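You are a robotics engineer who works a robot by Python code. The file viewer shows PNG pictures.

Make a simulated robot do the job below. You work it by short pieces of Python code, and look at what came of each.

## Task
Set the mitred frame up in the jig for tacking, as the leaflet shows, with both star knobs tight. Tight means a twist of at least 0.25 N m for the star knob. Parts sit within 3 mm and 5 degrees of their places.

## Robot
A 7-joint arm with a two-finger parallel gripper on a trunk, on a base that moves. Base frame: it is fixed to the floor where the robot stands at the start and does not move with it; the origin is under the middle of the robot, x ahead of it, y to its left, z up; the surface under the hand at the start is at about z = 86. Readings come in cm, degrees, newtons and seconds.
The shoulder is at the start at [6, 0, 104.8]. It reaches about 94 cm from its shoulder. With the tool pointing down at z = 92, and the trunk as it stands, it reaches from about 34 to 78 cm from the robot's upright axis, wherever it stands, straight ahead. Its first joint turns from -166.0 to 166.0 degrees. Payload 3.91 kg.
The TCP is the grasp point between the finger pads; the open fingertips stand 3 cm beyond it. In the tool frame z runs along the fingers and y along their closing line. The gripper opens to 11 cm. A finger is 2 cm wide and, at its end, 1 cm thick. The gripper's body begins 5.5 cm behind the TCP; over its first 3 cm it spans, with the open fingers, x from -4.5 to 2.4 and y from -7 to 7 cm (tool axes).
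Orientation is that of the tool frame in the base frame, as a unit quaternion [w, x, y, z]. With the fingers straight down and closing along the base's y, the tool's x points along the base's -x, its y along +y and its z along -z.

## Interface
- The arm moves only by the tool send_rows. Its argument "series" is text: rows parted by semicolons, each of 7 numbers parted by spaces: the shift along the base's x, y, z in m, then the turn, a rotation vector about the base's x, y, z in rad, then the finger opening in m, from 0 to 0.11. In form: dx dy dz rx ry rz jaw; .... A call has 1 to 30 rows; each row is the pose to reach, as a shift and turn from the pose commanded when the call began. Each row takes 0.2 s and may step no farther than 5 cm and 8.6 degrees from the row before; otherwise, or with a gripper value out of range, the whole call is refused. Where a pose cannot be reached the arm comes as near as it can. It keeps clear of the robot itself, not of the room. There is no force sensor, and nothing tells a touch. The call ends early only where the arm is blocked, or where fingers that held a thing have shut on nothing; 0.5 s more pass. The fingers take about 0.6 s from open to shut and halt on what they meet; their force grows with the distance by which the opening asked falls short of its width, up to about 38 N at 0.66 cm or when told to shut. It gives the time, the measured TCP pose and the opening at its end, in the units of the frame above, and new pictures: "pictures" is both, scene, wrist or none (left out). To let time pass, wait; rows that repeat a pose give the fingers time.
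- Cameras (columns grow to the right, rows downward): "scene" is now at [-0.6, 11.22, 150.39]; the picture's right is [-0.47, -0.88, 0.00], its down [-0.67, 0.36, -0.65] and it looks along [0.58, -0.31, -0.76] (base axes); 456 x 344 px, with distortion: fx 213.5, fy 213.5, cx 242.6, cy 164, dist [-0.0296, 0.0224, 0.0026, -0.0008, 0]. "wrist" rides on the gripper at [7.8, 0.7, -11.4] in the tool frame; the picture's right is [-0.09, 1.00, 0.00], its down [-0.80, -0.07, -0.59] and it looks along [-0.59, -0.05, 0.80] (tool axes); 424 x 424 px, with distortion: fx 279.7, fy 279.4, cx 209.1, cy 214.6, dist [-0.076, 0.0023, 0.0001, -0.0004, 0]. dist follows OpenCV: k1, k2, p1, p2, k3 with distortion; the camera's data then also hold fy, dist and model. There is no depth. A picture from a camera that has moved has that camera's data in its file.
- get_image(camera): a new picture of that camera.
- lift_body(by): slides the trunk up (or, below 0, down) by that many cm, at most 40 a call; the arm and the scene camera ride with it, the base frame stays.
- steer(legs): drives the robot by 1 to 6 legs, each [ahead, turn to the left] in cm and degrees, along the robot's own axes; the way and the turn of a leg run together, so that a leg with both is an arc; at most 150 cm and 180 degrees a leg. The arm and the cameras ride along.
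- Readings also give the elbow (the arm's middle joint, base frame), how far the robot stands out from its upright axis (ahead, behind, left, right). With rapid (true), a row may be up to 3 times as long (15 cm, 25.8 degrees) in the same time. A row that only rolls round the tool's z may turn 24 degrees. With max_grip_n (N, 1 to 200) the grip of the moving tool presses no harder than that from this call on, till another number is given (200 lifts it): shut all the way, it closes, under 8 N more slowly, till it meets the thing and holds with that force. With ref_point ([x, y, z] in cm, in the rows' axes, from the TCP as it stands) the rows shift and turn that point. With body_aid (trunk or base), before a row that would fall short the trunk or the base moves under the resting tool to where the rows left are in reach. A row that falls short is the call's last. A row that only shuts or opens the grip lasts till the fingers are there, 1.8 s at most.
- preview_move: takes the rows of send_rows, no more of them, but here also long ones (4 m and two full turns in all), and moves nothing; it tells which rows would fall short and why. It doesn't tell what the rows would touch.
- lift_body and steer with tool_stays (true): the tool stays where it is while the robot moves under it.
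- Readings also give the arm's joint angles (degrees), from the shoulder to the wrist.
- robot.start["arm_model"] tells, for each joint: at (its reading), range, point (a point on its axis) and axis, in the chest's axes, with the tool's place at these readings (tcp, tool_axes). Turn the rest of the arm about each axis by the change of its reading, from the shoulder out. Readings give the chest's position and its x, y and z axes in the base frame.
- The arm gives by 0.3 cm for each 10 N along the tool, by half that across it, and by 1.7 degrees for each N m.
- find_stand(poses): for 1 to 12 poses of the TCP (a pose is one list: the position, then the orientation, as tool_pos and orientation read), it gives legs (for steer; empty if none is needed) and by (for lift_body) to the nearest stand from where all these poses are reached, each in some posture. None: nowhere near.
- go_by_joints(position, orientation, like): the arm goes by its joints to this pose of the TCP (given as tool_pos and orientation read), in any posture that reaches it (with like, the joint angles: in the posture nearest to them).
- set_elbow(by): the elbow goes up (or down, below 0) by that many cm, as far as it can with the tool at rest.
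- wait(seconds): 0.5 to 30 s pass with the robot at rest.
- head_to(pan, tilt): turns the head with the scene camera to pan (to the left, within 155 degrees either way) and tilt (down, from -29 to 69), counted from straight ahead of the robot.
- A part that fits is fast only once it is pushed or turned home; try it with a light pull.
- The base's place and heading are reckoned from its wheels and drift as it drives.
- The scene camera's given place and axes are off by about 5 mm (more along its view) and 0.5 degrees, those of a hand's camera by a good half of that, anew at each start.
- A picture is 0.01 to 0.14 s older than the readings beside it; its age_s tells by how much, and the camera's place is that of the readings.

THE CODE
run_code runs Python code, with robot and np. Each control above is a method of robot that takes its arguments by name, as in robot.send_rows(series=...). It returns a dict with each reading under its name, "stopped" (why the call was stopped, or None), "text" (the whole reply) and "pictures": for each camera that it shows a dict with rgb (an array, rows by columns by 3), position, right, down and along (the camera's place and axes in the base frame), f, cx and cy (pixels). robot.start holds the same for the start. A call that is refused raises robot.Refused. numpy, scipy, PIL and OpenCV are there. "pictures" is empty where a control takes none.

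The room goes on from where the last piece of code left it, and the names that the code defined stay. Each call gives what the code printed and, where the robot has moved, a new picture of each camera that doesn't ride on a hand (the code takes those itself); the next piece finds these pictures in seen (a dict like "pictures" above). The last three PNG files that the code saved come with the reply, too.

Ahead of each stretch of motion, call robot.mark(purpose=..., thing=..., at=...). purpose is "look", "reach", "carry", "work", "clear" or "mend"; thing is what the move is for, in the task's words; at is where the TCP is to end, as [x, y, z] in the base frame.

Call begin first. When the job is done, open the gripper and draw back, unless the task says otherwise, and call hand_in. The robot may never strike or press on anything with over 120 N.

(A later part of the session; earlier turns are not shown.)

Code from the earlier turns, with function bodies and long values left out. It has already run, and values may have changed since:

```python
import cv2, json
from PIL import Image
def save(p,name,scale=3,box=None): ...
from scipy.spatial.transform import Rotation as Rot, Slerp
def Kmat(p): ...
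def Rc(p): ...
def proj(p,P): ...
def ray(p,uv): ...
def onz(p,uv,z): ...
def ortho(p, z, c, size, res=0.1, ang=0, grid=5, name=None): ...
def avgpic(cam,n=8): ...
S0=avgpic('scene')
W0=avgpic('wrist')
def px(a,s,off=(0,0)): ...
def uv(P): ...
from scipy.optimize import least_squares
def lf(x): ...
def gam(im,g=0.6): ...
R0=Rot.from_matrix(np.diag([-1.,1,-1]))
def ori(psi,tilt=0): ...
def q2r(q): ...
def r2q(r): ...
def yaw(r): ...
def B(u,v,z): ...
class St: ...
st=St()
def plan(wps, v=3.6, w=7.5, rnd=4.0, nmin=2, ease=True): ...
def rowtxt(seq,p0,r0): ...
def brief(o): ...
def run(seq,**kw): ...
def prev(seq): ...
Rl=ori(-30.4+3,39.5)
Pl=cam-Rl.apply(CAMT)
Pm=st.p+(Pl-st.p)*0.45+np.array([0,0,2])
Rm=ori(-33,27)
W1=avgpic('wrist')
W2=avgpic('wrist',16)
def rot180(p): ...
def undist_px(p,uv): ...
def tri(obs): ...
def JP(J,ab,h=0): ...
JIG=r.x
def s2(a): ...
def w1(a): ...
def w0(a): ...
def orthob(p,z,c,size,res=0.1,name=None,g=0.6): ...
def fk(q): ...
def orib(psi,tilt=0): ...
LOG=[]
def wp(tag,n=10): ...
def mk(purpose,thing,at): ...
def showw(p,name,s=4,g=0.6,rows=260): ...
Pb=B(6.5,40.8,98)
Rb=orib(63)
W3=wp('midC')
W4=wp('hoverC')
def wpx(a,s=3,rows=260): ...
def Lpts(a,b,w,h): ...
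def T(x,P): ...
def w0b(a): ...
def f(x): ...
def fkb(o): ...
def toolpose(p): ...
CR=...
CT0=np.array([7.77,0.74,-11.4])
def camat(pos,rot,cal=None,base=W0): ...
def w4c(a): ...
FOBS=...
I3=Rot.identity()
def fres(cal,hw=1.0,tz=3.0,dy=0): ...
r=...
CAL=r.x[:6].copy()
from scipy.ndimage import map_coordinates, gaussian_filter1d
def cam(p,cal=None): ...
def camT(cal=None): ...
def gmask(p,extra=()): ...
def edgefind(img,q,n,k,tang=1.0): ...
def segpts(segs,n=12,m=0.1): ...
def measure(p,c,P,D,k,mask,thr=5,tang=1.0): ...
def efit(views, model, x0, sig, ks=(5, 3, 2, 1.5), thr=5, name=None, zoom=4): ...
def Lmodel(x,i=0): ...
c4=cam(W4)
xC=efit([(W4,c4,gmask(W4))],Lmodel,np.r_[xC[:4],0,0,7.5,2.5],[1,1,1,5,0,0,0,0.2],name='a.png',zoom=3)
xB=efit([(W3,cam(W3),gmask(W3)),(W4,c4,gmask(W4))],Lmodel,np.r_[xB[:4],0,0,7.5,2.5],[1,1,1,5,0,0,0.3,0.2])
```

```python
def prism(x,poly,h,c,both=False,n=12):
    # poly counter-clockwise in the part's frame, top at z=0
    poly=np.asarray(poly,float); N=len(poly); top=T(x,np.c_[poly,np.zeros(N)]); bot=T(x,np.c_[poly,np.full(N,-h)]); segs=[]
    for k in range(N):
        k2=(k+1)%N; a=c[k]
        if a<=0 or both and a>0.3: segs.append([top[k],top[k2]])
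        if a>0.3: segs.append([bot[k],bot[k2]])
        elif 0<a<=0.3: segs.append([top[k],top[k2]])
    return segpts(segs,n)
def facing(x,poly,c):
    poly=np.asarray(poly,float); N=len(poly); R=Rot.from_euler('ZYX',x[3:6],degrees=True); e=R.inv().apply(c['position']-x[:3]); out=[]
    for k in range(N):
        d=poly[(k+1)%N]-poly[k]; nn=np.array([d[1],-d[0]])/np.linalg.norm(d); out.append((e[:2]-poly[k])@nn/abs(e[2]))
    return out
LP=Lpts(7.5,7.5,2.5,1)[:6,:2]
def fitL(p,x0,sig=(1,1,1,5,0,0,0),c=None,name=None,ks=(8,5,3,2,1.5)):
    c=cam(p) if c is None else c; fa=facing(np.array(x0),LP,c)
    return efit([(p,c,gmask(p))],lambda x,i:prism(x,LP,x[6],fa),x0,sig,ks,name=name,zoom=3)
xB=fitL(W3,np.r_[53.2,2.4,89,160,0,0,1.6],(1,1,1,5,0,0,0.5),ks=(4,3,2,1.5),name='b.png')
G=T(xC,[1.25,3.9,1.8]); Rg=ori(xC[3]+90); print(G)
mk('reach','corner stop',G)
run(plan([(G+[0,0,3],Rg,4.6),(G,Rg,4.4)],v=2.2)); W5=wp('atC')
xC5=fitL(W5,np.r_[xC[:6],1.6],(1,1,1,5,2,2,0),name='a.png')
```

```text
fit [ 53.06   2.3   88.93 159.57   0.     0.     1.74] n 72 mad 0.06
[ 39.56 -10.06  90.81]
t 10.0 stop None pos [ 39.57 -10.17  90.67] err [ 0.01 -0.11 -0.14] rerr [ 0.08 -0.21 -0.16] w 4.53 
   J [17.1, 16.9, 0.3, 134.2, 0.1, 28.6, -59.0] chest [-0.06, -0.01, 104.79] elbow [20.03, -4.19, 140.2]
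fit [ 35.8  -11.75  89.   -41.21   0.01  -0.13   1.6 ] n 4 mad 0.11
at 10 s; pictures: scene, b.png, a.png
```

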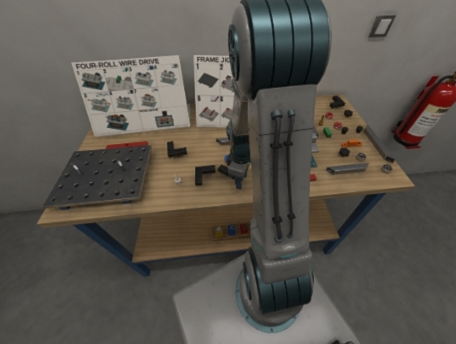

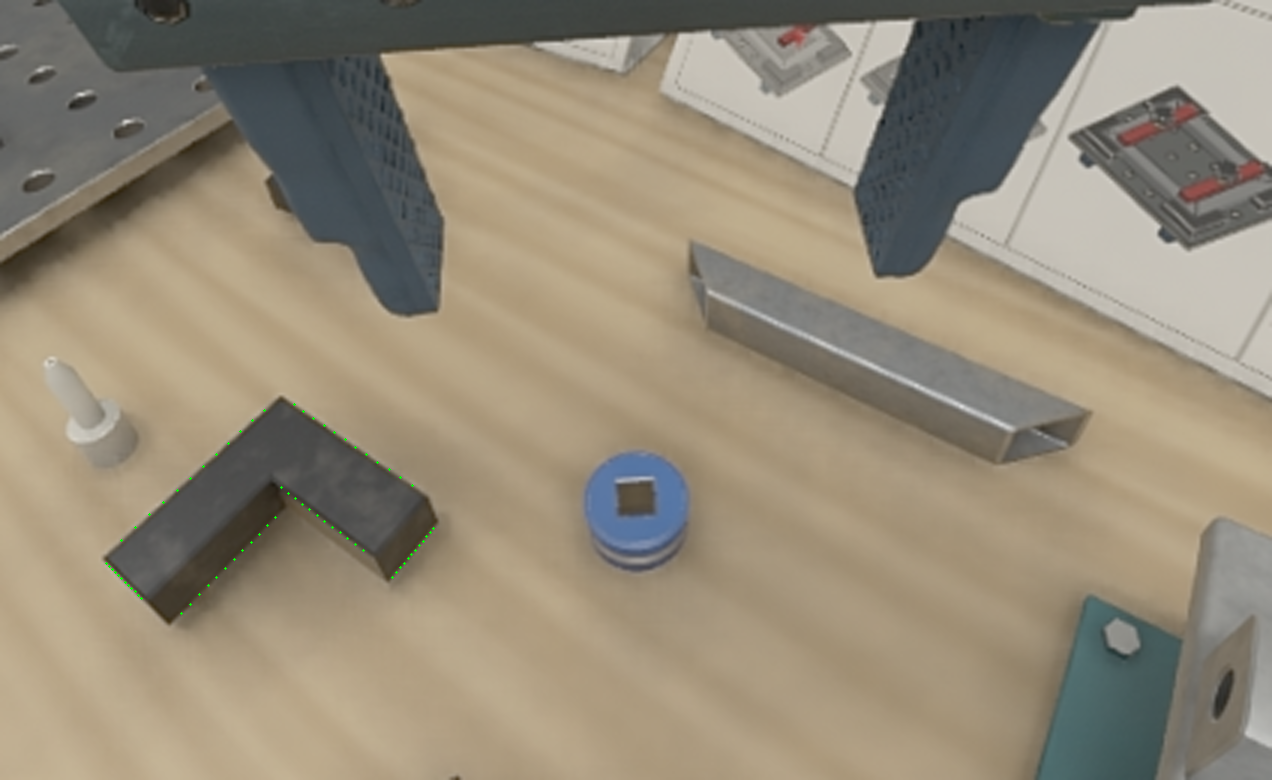

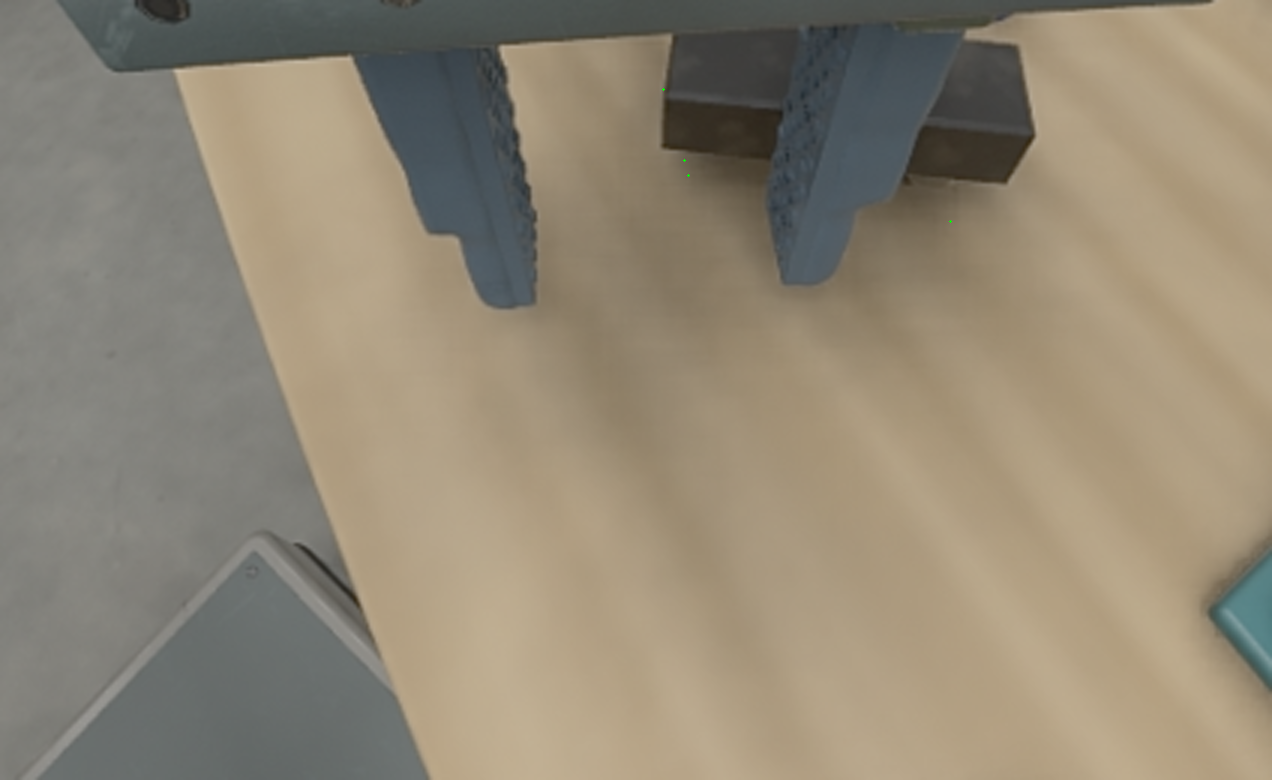

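```python
S3=avgpic('scene')
a=cv2.resize(gam(S0['rgbf'])[135:205,160:280],None,fx=9,fy=9,interpolation=cv2.INTER_CUBIC); b=cv2.resize(gam(S3['rgbf'])[135:205,160:280],None,fx=9,fy=9,interpolation=cv2.INTER_CUBIC)
Image.fromarray(np.vstack([a,b])).save('a.png')
def overlay(p,c,segs,name,zoom=3,g=0.6):
    im=cv2.resize(gam(p['rgbf'][:260],g),None,fx=zoom,fy=zoom,interpolation=cv2.INTER_CUBIC)
    for s in segs:
        q=np.round((proj(c,np.linspace(s[0],s[1],8))+.5)*zoom-.5).astype(np.int32)
        if q.min()>-5000: cv2.polylines(im,[q],False,(0,255,0),1)
    Image.fromarray(np.ascontiguousarray(im[::-1,::-1])).save(name)
L=T(xC,Lpts(7.5,7.5,2.5,1.7)); overlay(W5,cam(W5),[[L[k],L[(k+1)%6]] for k in range(6)],'b.png')
save(gam(W5['rgbf'][::-1,::-1],0.5),'c.png',8,(210,165,360,245))
print(st.last['text'])
```

```text
time: 10.0
tool_pos: [39.57, -10.17, 90.67]
orientation: [0.002, -0.359, 0.933, 0.0]
width: 4.53
joint angles: [17.1, 16.9, 0.3, 134.2, 0.1, 28.6, -59.0]
elbow: [20.03, -4.19, 140.2]
joints allow a turn about the tool's z of: [290.0, -180.0]
trunk travel left (down, up): [-49.3, 11.7]
robot x, y, heading: [-0.15, -0.24, 0.2]
stands out: [45.0, 25.0, 25.8, 25.8]
chest position: [-0.06, -0.01, 104.79]
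chest axes: [[1.0, 0.0001, 0.0001], [-0.0001, 1.0, 0.0], [-0.0001, 0.0, 1.0]]
head pan, tilt: [-28.2, 49.3]
at 10 s; pictures: a.png, b.png, c.png
```

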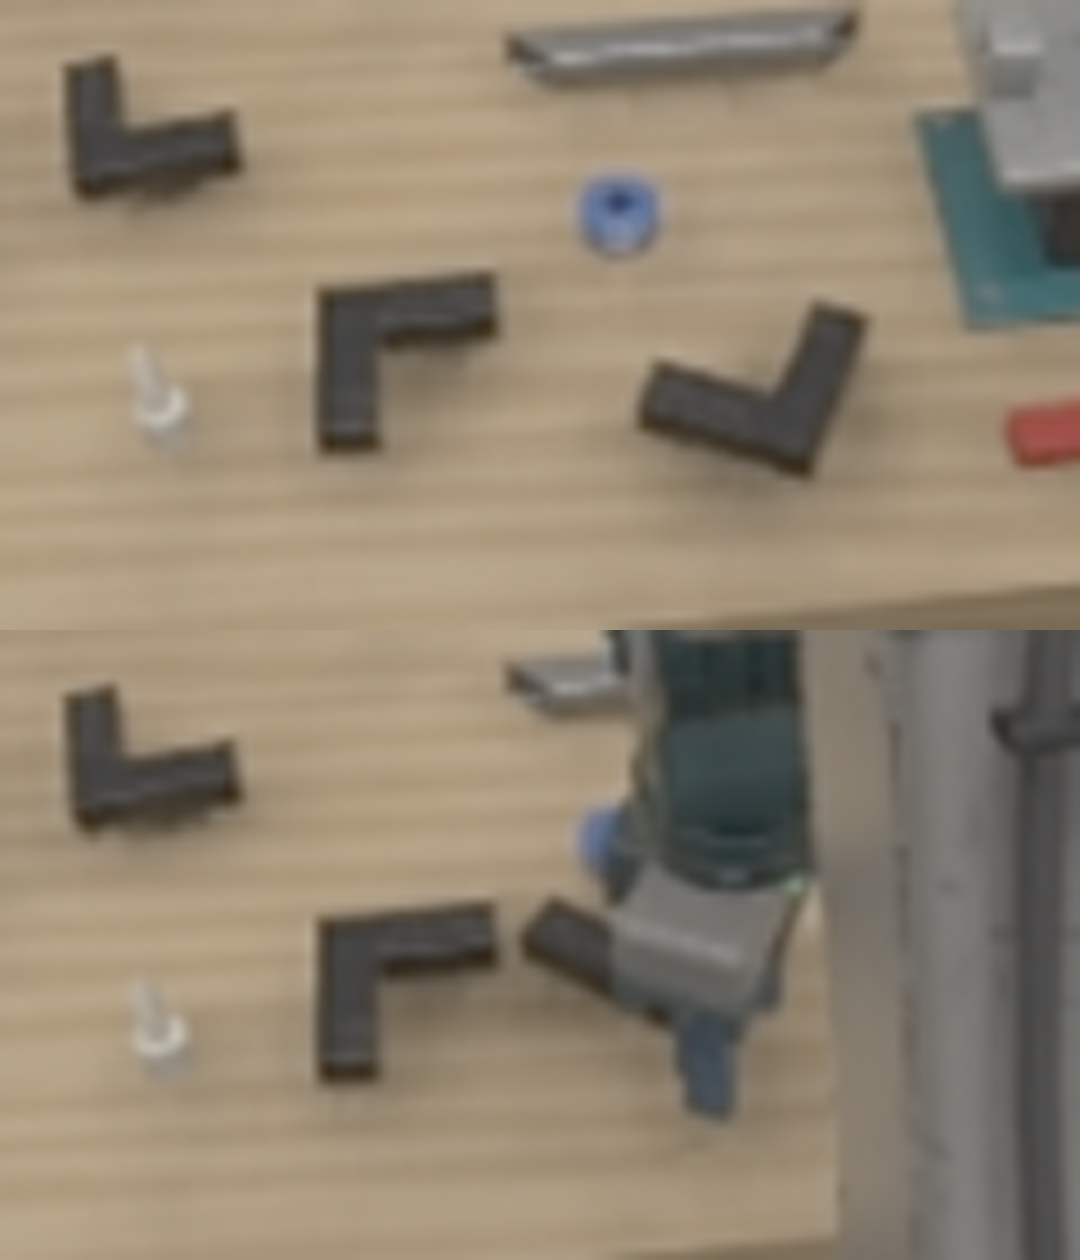

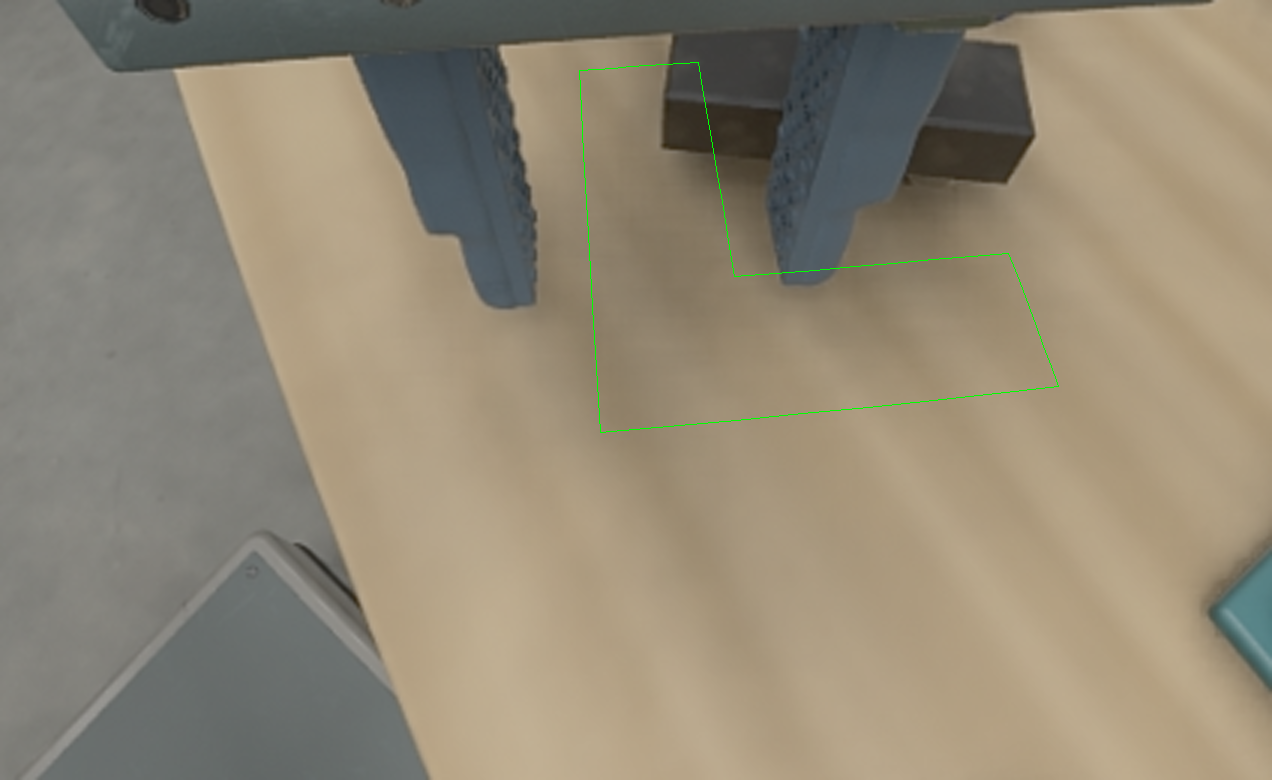

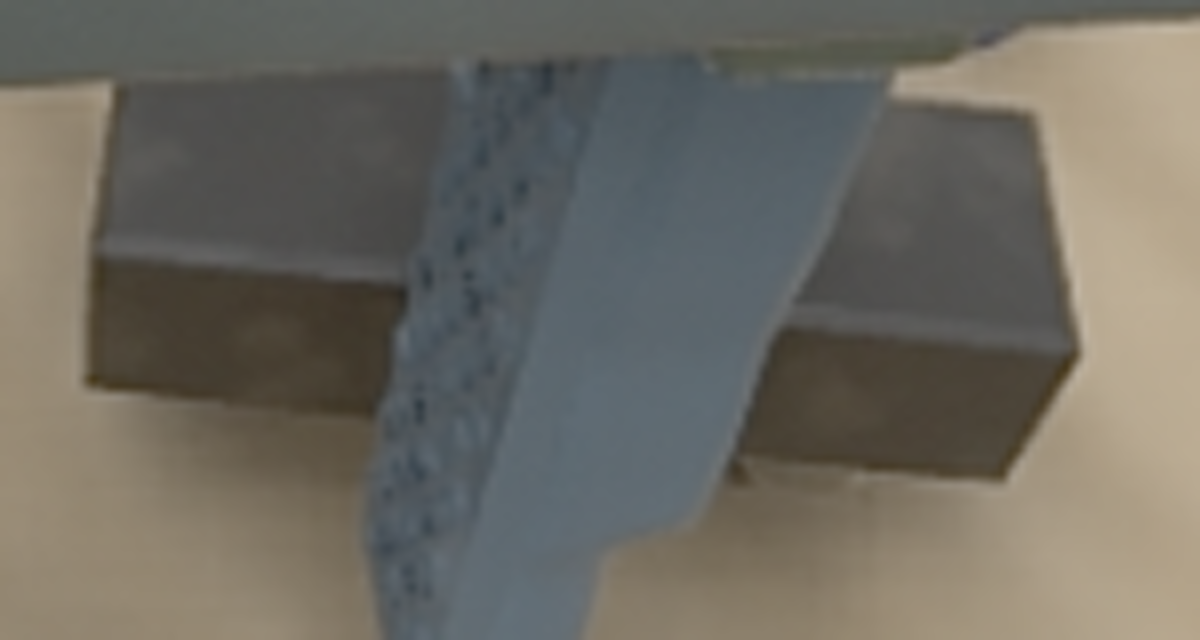

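```python
def w5(a): return 423-px(a,8,(210,165))
ob={0:(93,250),1:(1081,350),2:(1034,111),6:(85,385),7:(1004,483)}
c5=cam(W5)
r=least_squares(lambda x:np.r_[np.ravel([proj(c5,T(x,Lpts(7.5,7.5,2.5,x[6]))[i])-w5(q) for i,q in ob.items()]),(x[6]-1.7)/0.2],np.r_[42,-9,89,-58,0,0,1.7]); print(r.x,r.fun)
xC5=r.x.copy(); tp,tr=toolpose(W5); print(tr.inv().apply(T(xC5,Lpts(7.5,7.5,2.5,1.7))-tp))
print(onz(c5,w5([[740,485],[860,490]]),86), Rot.from_euler('z',-xC5[3],degrees=True).apply(onz(c5,w5([[740,485],[860,490]]),86)-xC5[:3]))
sv=(st.p,st.r,st.j); st.p,st.r,st.j=Pb,Rb,6
print(rowtxt(plan([(G+[0,0,3],Rg,4.6),(G,Rg,4.4)],v=2.2),st.p,st.r).replace(';','\n')); st.p,st.r,st.j=sv
def stretch(p,box,z,name,lo=None,hi=None,rot=True):
    im=(p['rgbf'][::-1,::-1] if rot else p['rgbf'])[box[1]:box[3],box[0]:box[2]]; lo=np.percentile(im,1) if lo is None else lo; hi=np.percentile(im,99.5) if hi is None else hi
    save(gam((im-lo)/(hi-lo)*255,0.8),name,z)
stretch(avgpic('wrist',40),(290,205,345,245),18,'a.png')
stretch(W4,(145,172,245,210),12,'b.png')
stretch(W2,(115,190,210,255),12,'c.png')
```

```text
[ 41.93  -8.51  88.94 -60.13   0.03  -1.14   1.73] [ 0.19  0.07 -0.16 -0.09  0.04 -0.13 -0.17 -0.06  0.08  0.2   0.17]
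[[ -2.85  -0.44   1.82]
 [ -1.26  -7.77   1.84]
 [ -3.7   -8.3    1.9 ]
 [ -4.76  -3.41   1.89]
 [ -9.65  -4.47   2.01]
 [-10.18  -2.03   2.01]
 [ -2.81  -0.43   3.52]
 [ -1.22  -7.76   3.54]
 [ -3.66  -8.29   3.6 ]
 [ -4.72  -3.4    3.59]
 [ -9.61  -4.46   3.71]
 [-10.14  -2.02   3.71]]
[[ 45.2  -13.2   86.  ]
 [ 45.79 -14.07  86.  ]] [[ 5.69  0.5  -2.94]
 [ 6.74  0.58 -2.94]]
-0.00077 -0.00097 -0.00442 0.00000 0.00000 0.00200 0.05852
 -0.00309 -0.00386 -0.01770 0.00000 0.00000 0.00800 0.05409
 -0.00603 -0.00755 -0.03543 0.00000 0.00000 0.01599 0.04817
 -0.00730 -0.00913 -0.05353 0.00000 0.00000 0.01893 0.04523
 -0.00731 -0.00914 -0.06731 0.00000 0.00000 0.01893 0.04431
 -0.00731 -0.00914 -0.07190 0.00000 0.00000 0.01893 0.04400
at 10 s; pictures: a.png, b.png, c.png
```

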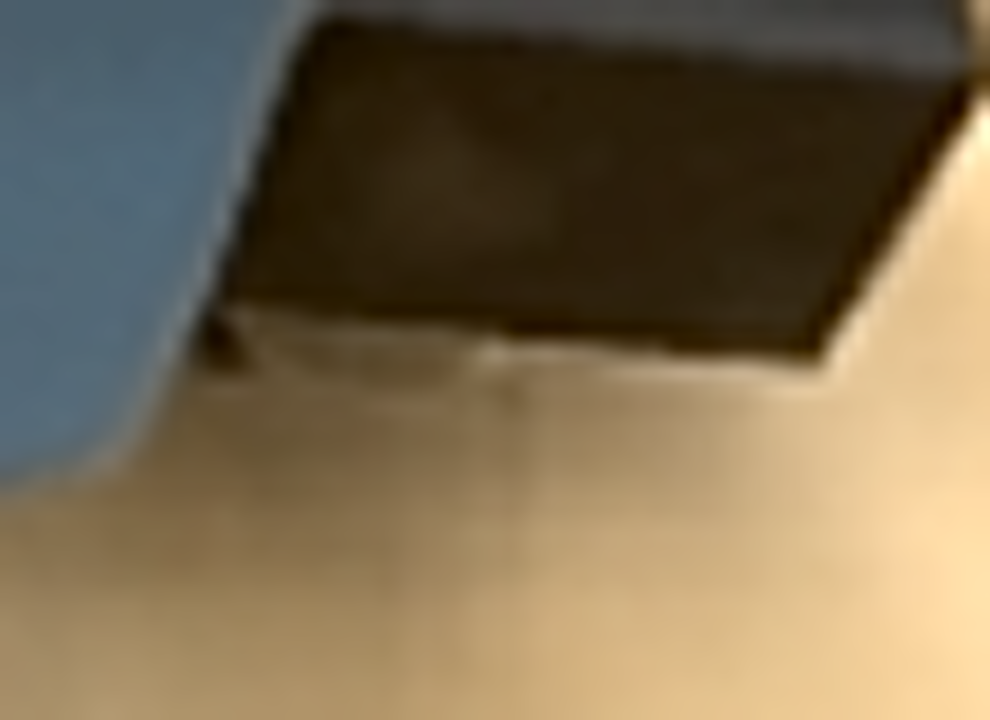

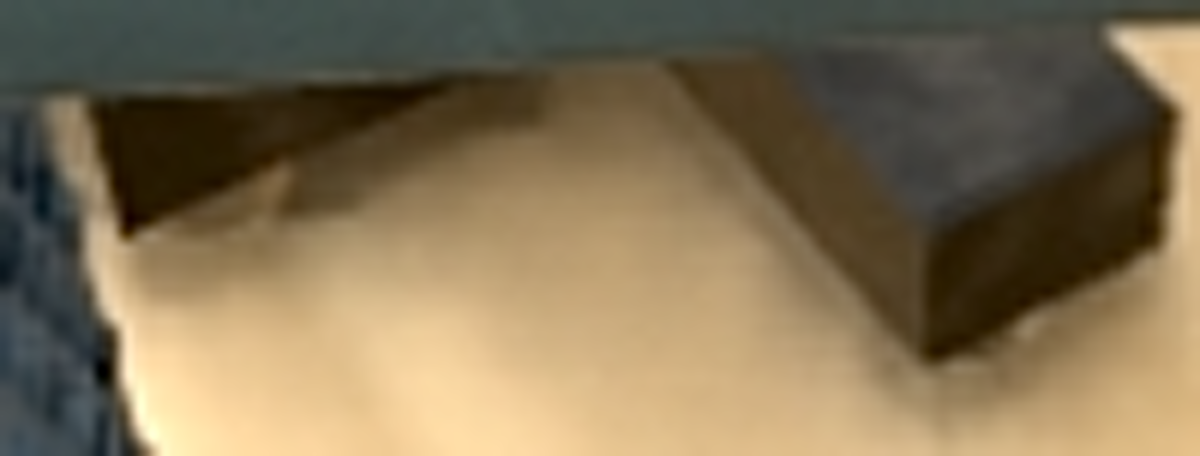

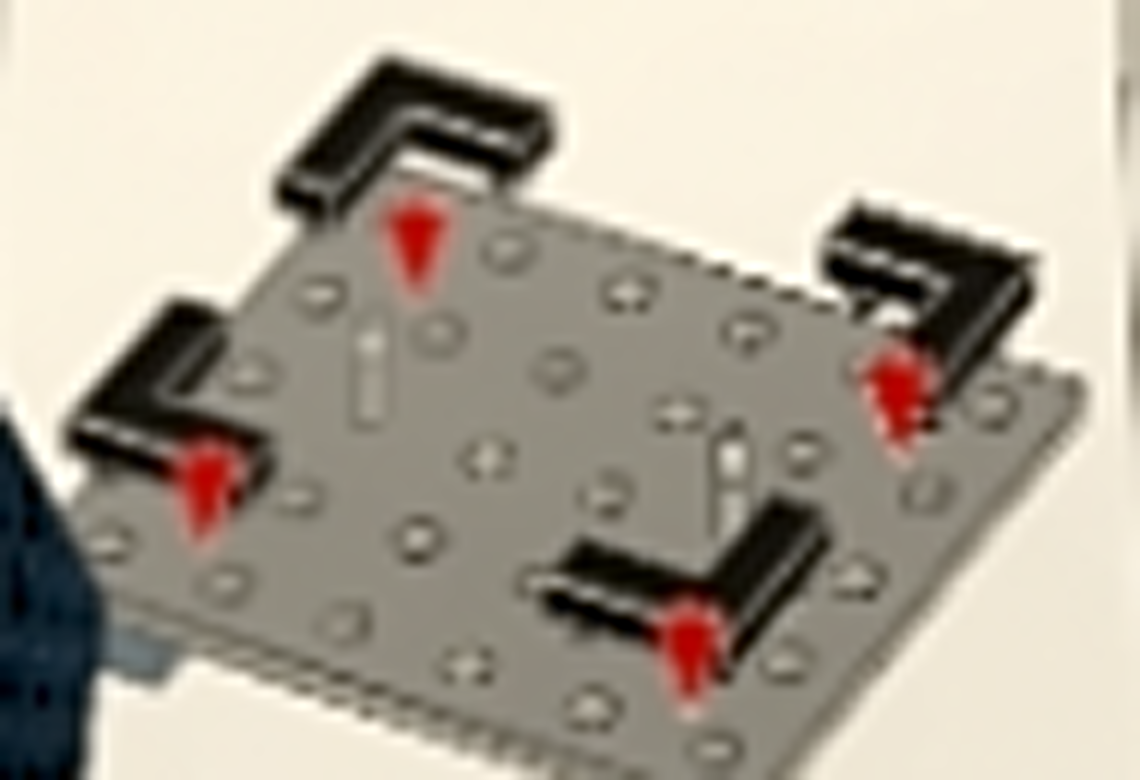

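```python
W5b=avgpic('wrist',60)
stretch(W5b,(212,200,272,240),18,'a.png',40,150)
stretch(avgpic('scene',60),(160,136,196,166),28,'b.png',rot=False)
stretch(W1,(330,218,372,250),24,'c.png')
print(423-proj(c5,T(xC5,[[1.25,0.7,-2.94],[6.25,0.7,-2.94]])))
```

```text
[[238.67 216.97]
 [309.87 224.44]]
at 10 s; pictures: a.png, b.png, c.png
```

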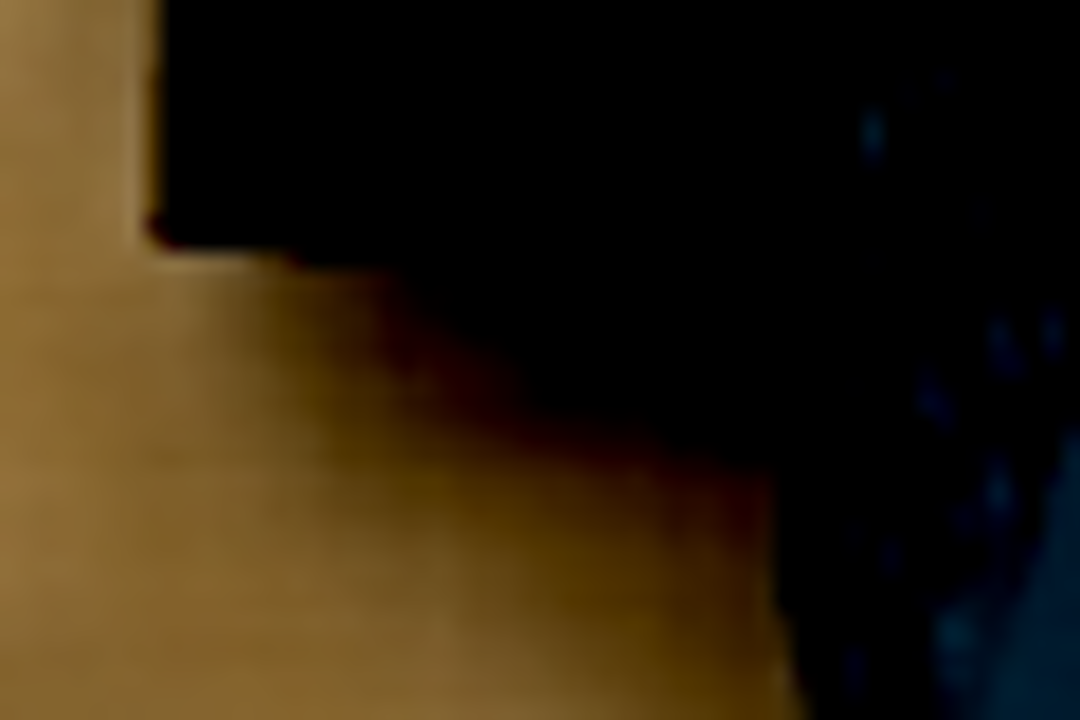

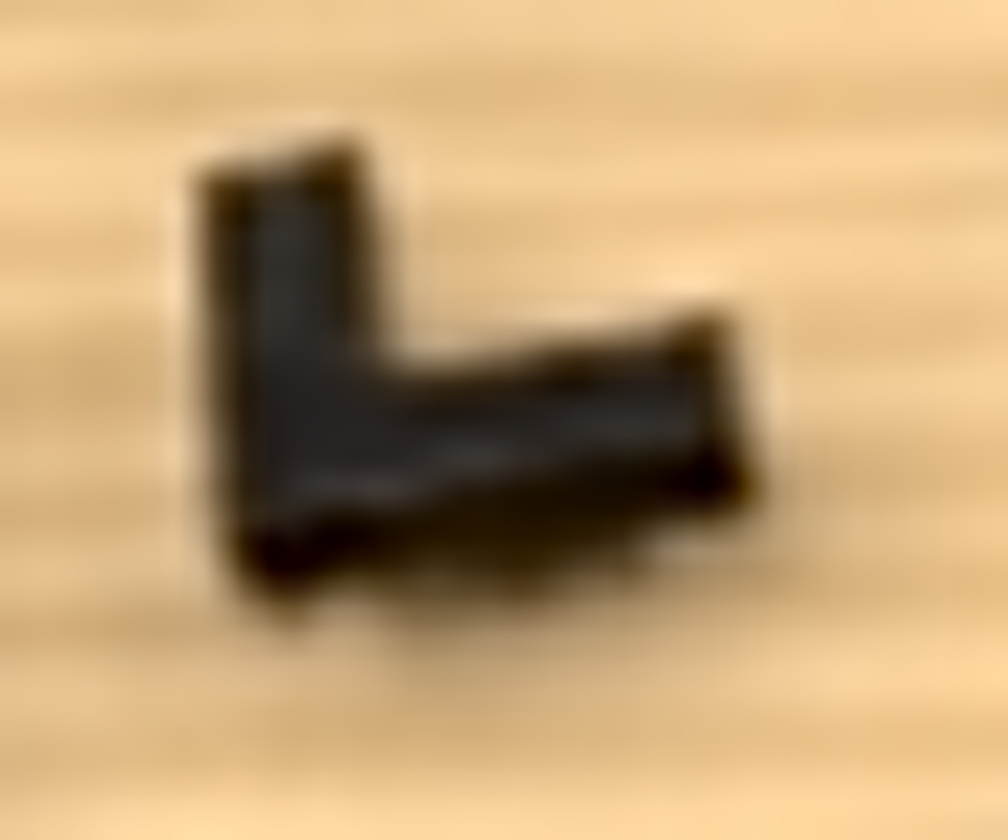

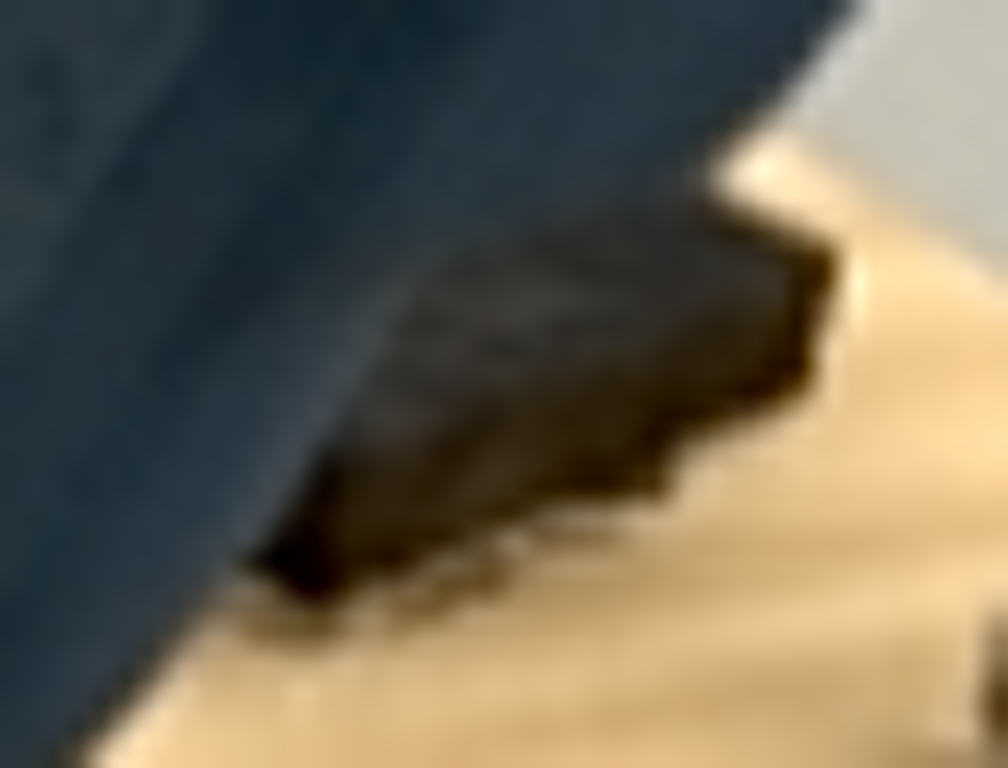

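```python
G=T(np.r_[xC5[:4],0,0],[1.25,4.7,1.75]); Rg=ori(xC5[3]+90)
mk('mend','corner stop',G)
run(plan([(st.p+[0,0,3.6],None,4.6),(G+[0,0,4.5],Rg,5.2)],v=2.6,rnd=1.5)); W6=wp('hoverC2')
xC6=fitL(W6,np.r_[xC5[:4],0,0,1.75],(1,1,1,5,2,2,0.2),name='a.png')
```

```text
t 11.7 stop None pos [46.58 -7.2  95.24] err [-0.05  0.05  0.05] rerr [-0.14  0.08  0.15] w 5.21 
   J [9.6, 18.3, -0.5, 120.9, 0.1, 40.9, -40.0] chest [-0.04, -0.01, 104.8] elbow [21.31, -2.76, 139.72]
fit [ 41.8   -8.54  89.05 -60.15   0.59  -0.56   1.75] n 72 mad 0.08
at 12 s; pictures: scene, a.png
```

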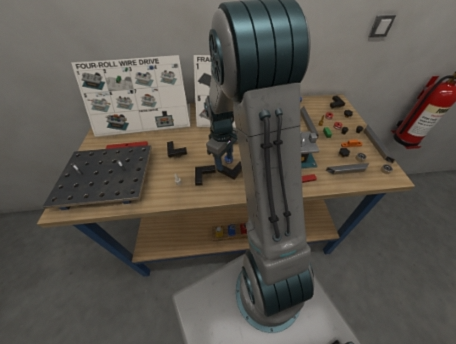

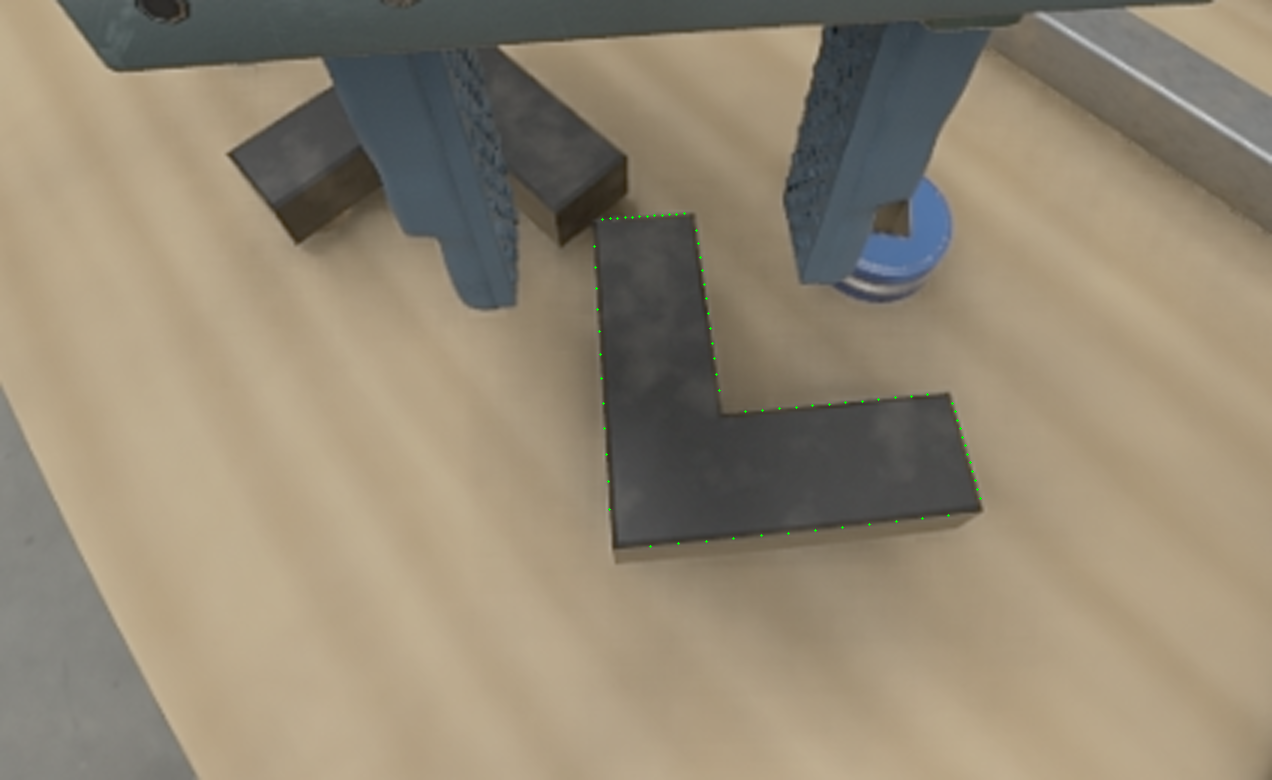

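```python
G=T(np.r_[xC6[:2],89.0,xC6[3],0,0],[1.25,4.7,1.7]); Rg=ori(xC6[3]+90)
mk('reach','corner stop',G)
run(plan([(G,Rg,5.2)],v=1.0)); W7=wp('atC2')
xC7=fitL(W7,xC6,(1,1,1,5,2,2,0.2),name='a.png')
```

```text
t 13.6 stop None pos [46.39 -7.24 90.7 ] err [-0.11  0.04  0.  ] rerr [0.   0.   0.16] w 5.21 
   J [9.8, 23.3, -0.3, 123.0, 0.1, 33.8, -40.2] chest [-0.05, -0.01, 104.8] elbow [23.88, -3.35, 138.33]
fit [ 41.78  -8.47  88.89 -60.2   -0.02  -0.15   1.75] n 71 mad 0.11
at 14 s; pictures: scene, a.png
```

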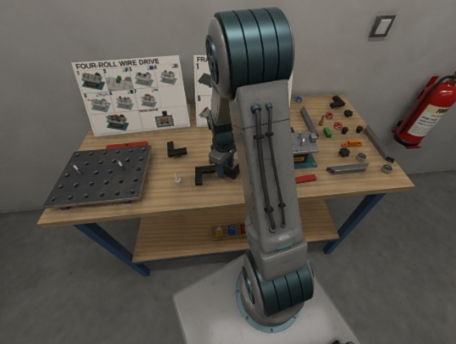

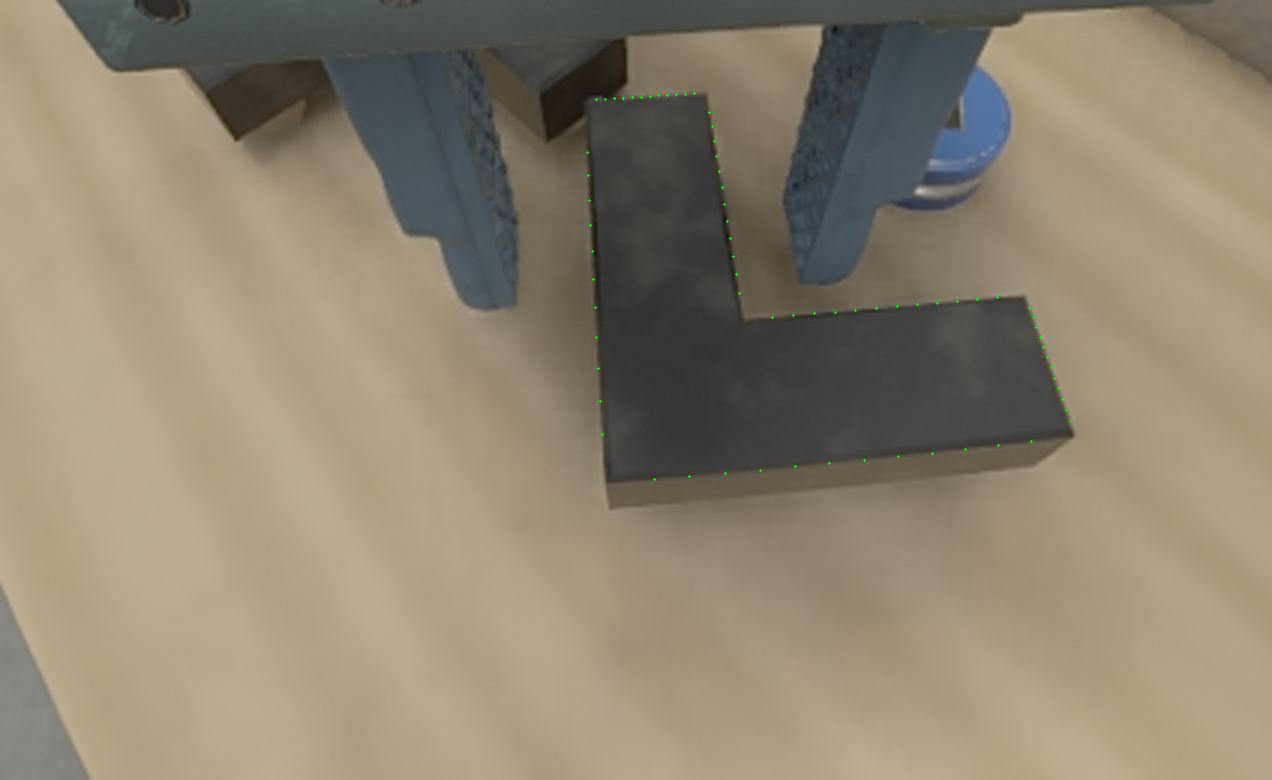

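```python
def grip(j=0,**kw): return run([(st.p,st.r,j)],**kw)
grip(0)
Pt=JP(JIG,[-9.05,-10],3.5); Rt=ori(JIG[3]+90)
mk('carry','corner stop',Pt)
up=st.p.copy(); up[2]=99; ov=Pt+B(-5,0,0); ov[2]=99.3; hv=Pt.copy(); hv[2]=96.8
run(plan([(up,None,0),(ov,Rt),(hv,Rt)])); W8=wp('overNR')
def toT(x,pos,rot):
    return np.r_[rot.inv().apply(x[:3]-pos),(rot.inv()*Rot.from_euler('ZYX',x[3:6],degrees=True)).as_euler('ZYX',degrees=True),x[6:]]
def fromT(x,pos,rot):
    return np.r_[rot.apply(x[:3])+pos,(rot*Rot.from_euler('ZYX',x[3:6],degrees=True)).as_euler('ZYX',degrees=True),x[6:]]
tp,tr=toolpose(W7); h7=toT(xC7,tp,tr*R0.inv()); print('in hand before',h7)
cH=lambda: camat([0,0,0],R0)
hC=fitL(W8,h7,(1,1,1,5,2,2,0),c=cH(),name='a.png',ks=(4,3,2,1.5))
```

```text
t 14.5 stop None pos [46.41 -7.26 90.69] err [-0.09  0.02 -0.01] rerr [0.   0.   0.16] w 2.46 
   J [9.8, 23.3, -0.3, 122.9, 0.1, 33.8, -40.2] chest [-0.05, -0.02, 104.8] elbow [23.88, -3.35, 138.33]
t 18.4 stop None pos [53.45 28.54 96.73] err [ 0.03  0.05 -0.07] rerr [0.   0.   0.19] w 2.46 
   J [-21.8, 34.5, 13.2, 91.0, -9.0, 55.4, -30.8] chest [-0.02, 0.01, 104.76] elbow [28.55, 9.68, 134.24]
in hand before [ -4.61   1.22  -1.82 -90.2   -0.02  -0.1    1.75]
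fit [ -4.64   1.28  -1.77 -90.12  -0.02  -0.12   1.75] n 55 mad 0.08
at 18 s; pictures: scene, a.png
```

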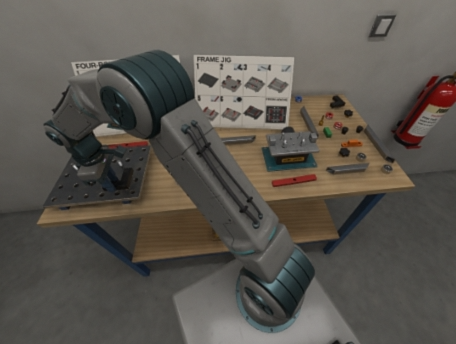

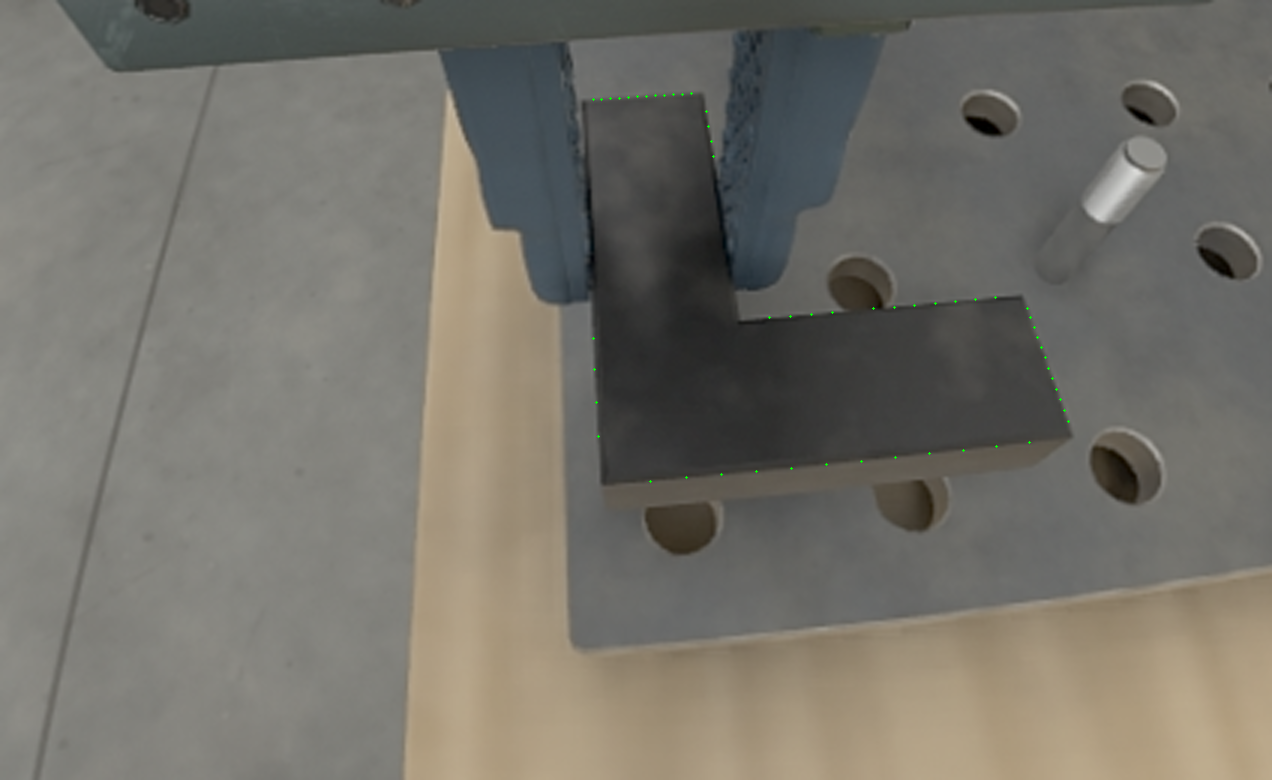

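```python
HOLES=np.array([[a,b] for a in np.arange(-12.5,13,5) for b in np.arange(-10,11,5) if not (abs(a)==7.5 and b==0)])
def JT(x,ab,h=0):
    ab=np.asarray(ab,float); return T(x,np.concatenate([ab[...,1:2],ab[...,0:1],np.broadcast_to(np.asarray(h,float),ab.shape[:-1])[...,None]],-1))
def jmodel(x,i=0,holes=HOLES,n=24):
    t=np.linspace(0,2*np.pi,n,endpoint=False); cs=np.c_[np.cos(t),np.sin(t)]; tg=np.c_[-np.sin(t),np.cos(t)]
    P=(holes[:,None]+x[6]*cs).reshape(-1,2); D=np.tile(tg,(len(holes),1))
    Pw=JT(x,P); return Pw,JT(x,P+D)-Pw
def box(x0,x1,y0,y1,z0,z1): return np.array([[x,y,z] for x in (x0,x1) for y in (y0,y1) for z in (z0,z1)],float)
def Locc(x): return [T(x,box(0,7.5,0,2.5,0,-1.8)),T(x,box(0,2.5,0,7.5,0,-1.8))]
def studocc(x): return [T(x,box(-.55,.55,s*7.5-.55,s*7.5+.55,0,6.2)) for s in (1,-1)]
def polys(c,occ): return [q for q in (proj(c,o) for o in occ) if q.min()>-3000]
def fitJ(p,x0,occ=(),sig=(1,1,1,3,0,0,0.1),name=None,ks=(5,3,2,1.5),zoom=3,holes=HOLES):
    c=cam(p); m=gmask(p,polys(c,list(occ)+studocc(np.array(x0))))
    return efit([(p,c,m)],lambda x,i:jmodel(x,i,holes),x0,sig,ks,thr=3,name=name,zoom=zoom)
c8=cam(W8); tp,tr=toolpose(W8)
ob={(-12.5,0):(1128,466),(-7.5,5):(1229,251),(-2.5,0):(991,113),(-2.5,5):(1151,103),(-12.5,-10):(683,516)}
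r=least_squares(lambda x:(proj(c8,JT(np.r_[x,0,0],list(ob)))-wpx(list(ob.values()))).ravel(),JIG); print(r.x,r.fun)
J8=fitJ(W8,np.r_[r.x,0,0,0.83],Locc(fromT(hC,tp,tr*R0.inv())),ks=(3,2,1.5),name='a.png',zoom=5)
J8b=fitJ(W8,J8,Locc(fromT(hC,tp,tr*R0.inv())),(1,1,1,3,1,1,0.1),ks=(2,1.5))
Image.open('a.png').crop((900,50,2120,1150)).save('a.png')
print(tp-st.p,(tr*st.r.inv()).as_rotvec(degrees=True))
for h in (5,5.5,6,6.5): print(h,Rot.from_euler('z',-J8[3],degrees=True).apply(onz(c8,wpx([[1146,153],[1100,203]]),J8[2]+h)-J8[:3]).ravel())
```

```text
[ 66.13  32.58  89.44 -21.62] [-0.35 -0.28 -0.12 -0.1   0.24 -0.08  0.33  0.07  0.    0.35]
fit [ 66.13  32.6   89.34 -21.74   0.     0.     0.79] n 123 mad 0.12
fit [ 66.15  32.6   89.33 -21.75  -0.18   0.04   0.79] n 123 mad 0.12
[ 0.03  0.03 -0.  ] [ 0.07 -0.08  0.2 ]
5 [ 0.12 -7.41  5.   -1.38 -8.51  5.  ]
5.5 [-0.29 -7.73  5.5  -1.73 -8.79  5.5 ]
6 [-0.69 -8.05  6.   -2.08 -9.07  6.  ]
6.5 [-1.1  -8.37  6.5  -2.43 -9.36  6.5 ]
at 18 s; pictures: a.png
```

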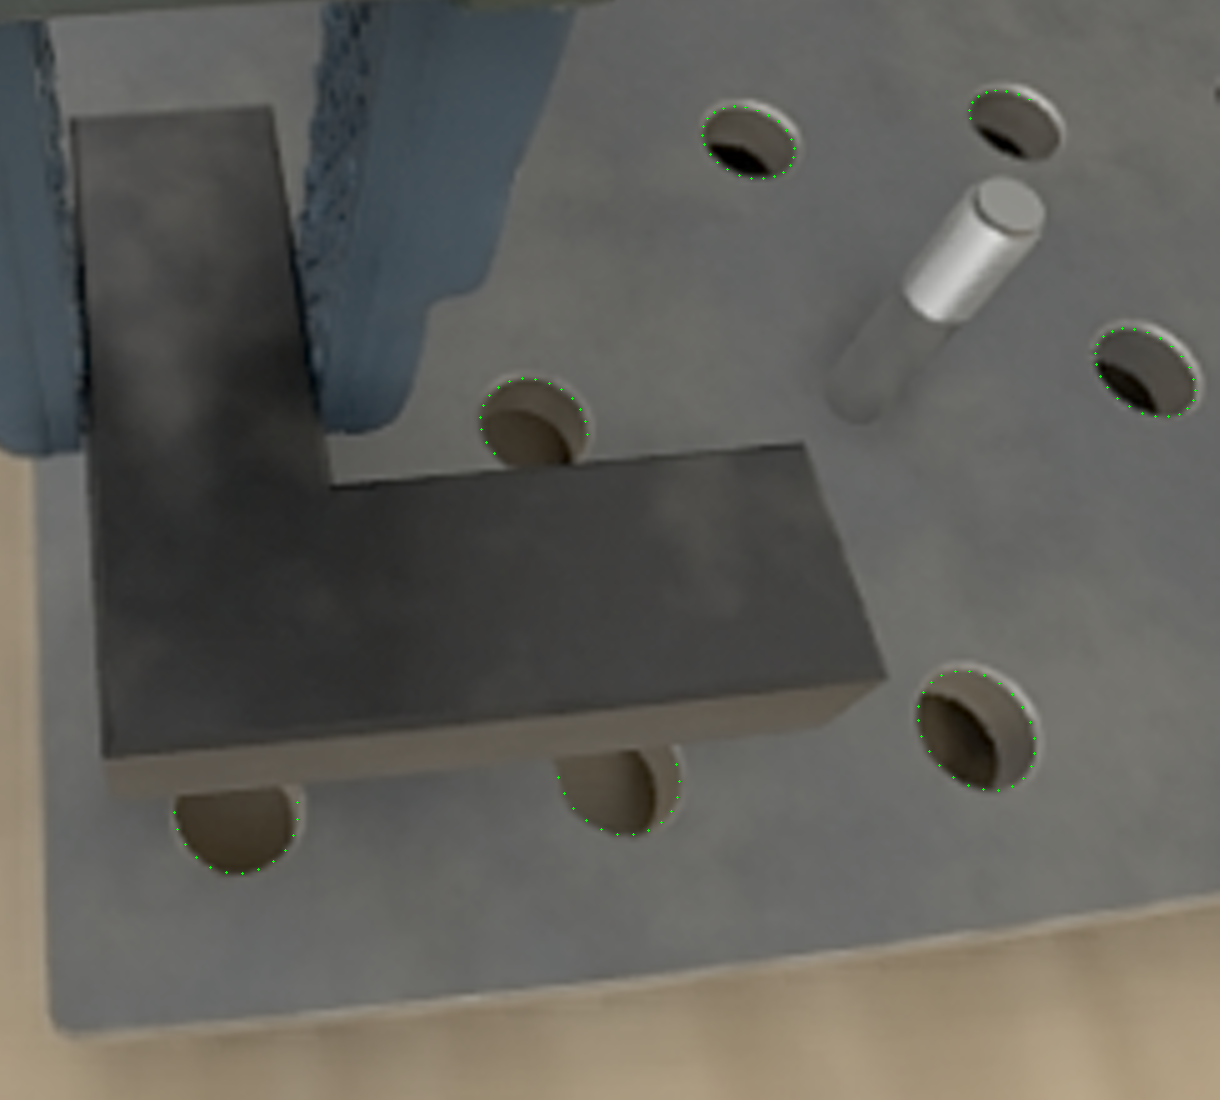

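```python
def want(part,hand):
    # tool position and yaw that put a part (pose in hand: hand) at pose part (level)
    psi=part[3]-hand[3]; return np.array(part[:3])-Rot.from_euler('z',psi,degrees=True).apply(hand[:3]),psi
CORN={'NR':(-13.75,-11.25,0),'NL':(13.75,-11.25,-90),'FR':(-13.75,11.25,90),'FL':(13.75,11.25,180)}
def stoptarget(J,k,hand):
    a,b,t=CORN[k]; part=np.r_[JT(J,[a,b],0.08+1.8),J[3]+t,0,0]; pm=[3.75,3.75,-3.0]
    psi=part[3]-hand[3]
    return T(part,pm)-Rot.from_euler('z',psi,degrees=True).apply(T(hand,pm)),psi
def wrap(a): return (a+180)%360-180
def relcmd(p,P,psi):
    tp,tr=toolpose(p); d=P-tp; dy=wrap(psi-yaw(tr)); print('to go',d,round(dy,2))
    return p['cmd'][0]+d, ori(yaw(p['cmd'][1])+dy)
Pc,Rcm=relcmd(W8,*stoptarget(J8,'NR',hC))
mk('carry','corner stop',Pc)
run(plan([(Pc+[0,0,1.6],Rcm)],v=1.5)); W9=wp('nearNR')
hC=fitL(W9,hC,(1,1,1,5,2,2,0),c=cH(),ks=(3,2,1.5))
def held(p,h): tp,tr=toolpose(p); return fromT(h,tp,tr*R0.inv())
J9=fitJ(W9,J8,Locc(held(W9,hC)),ks=(3,2,1.5),name='a.png')
Pc2,Rc2=relcmd(W9,*stoptarget(J9,'NR',hC)); print(Pc,Pc2)
```

```text
to go [ 0.04 -0.67 -3.79] -0.28
t 19.6 stop None pos [53.34 27.83 94.64] err [-0.12  0.02  0.03] rerr [-0.1   0.35 -0.1 ] w 2.46 
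   J [-21.3, 35.8, 12.8, 92.5, -9.3, 53.0, -30.7] chest [0.0, 0.02, 104.76] elbow [29.17, 9.93, 133.55]
fit [ -4.64   1.28  -1.77 -90.11   0.    -0.16   1.75] n 55 mad 0.08
fit [ 66.03  32.63  89.32 -21.77   0.     0.     0.8 ] n 75 mad 0.09
to go [-0.03  0.11 -1.68] 0.22
[53.46 27.81 93.01] [53.44 27.93 92.93]
at 20 s; pictures: scene, a.png
```

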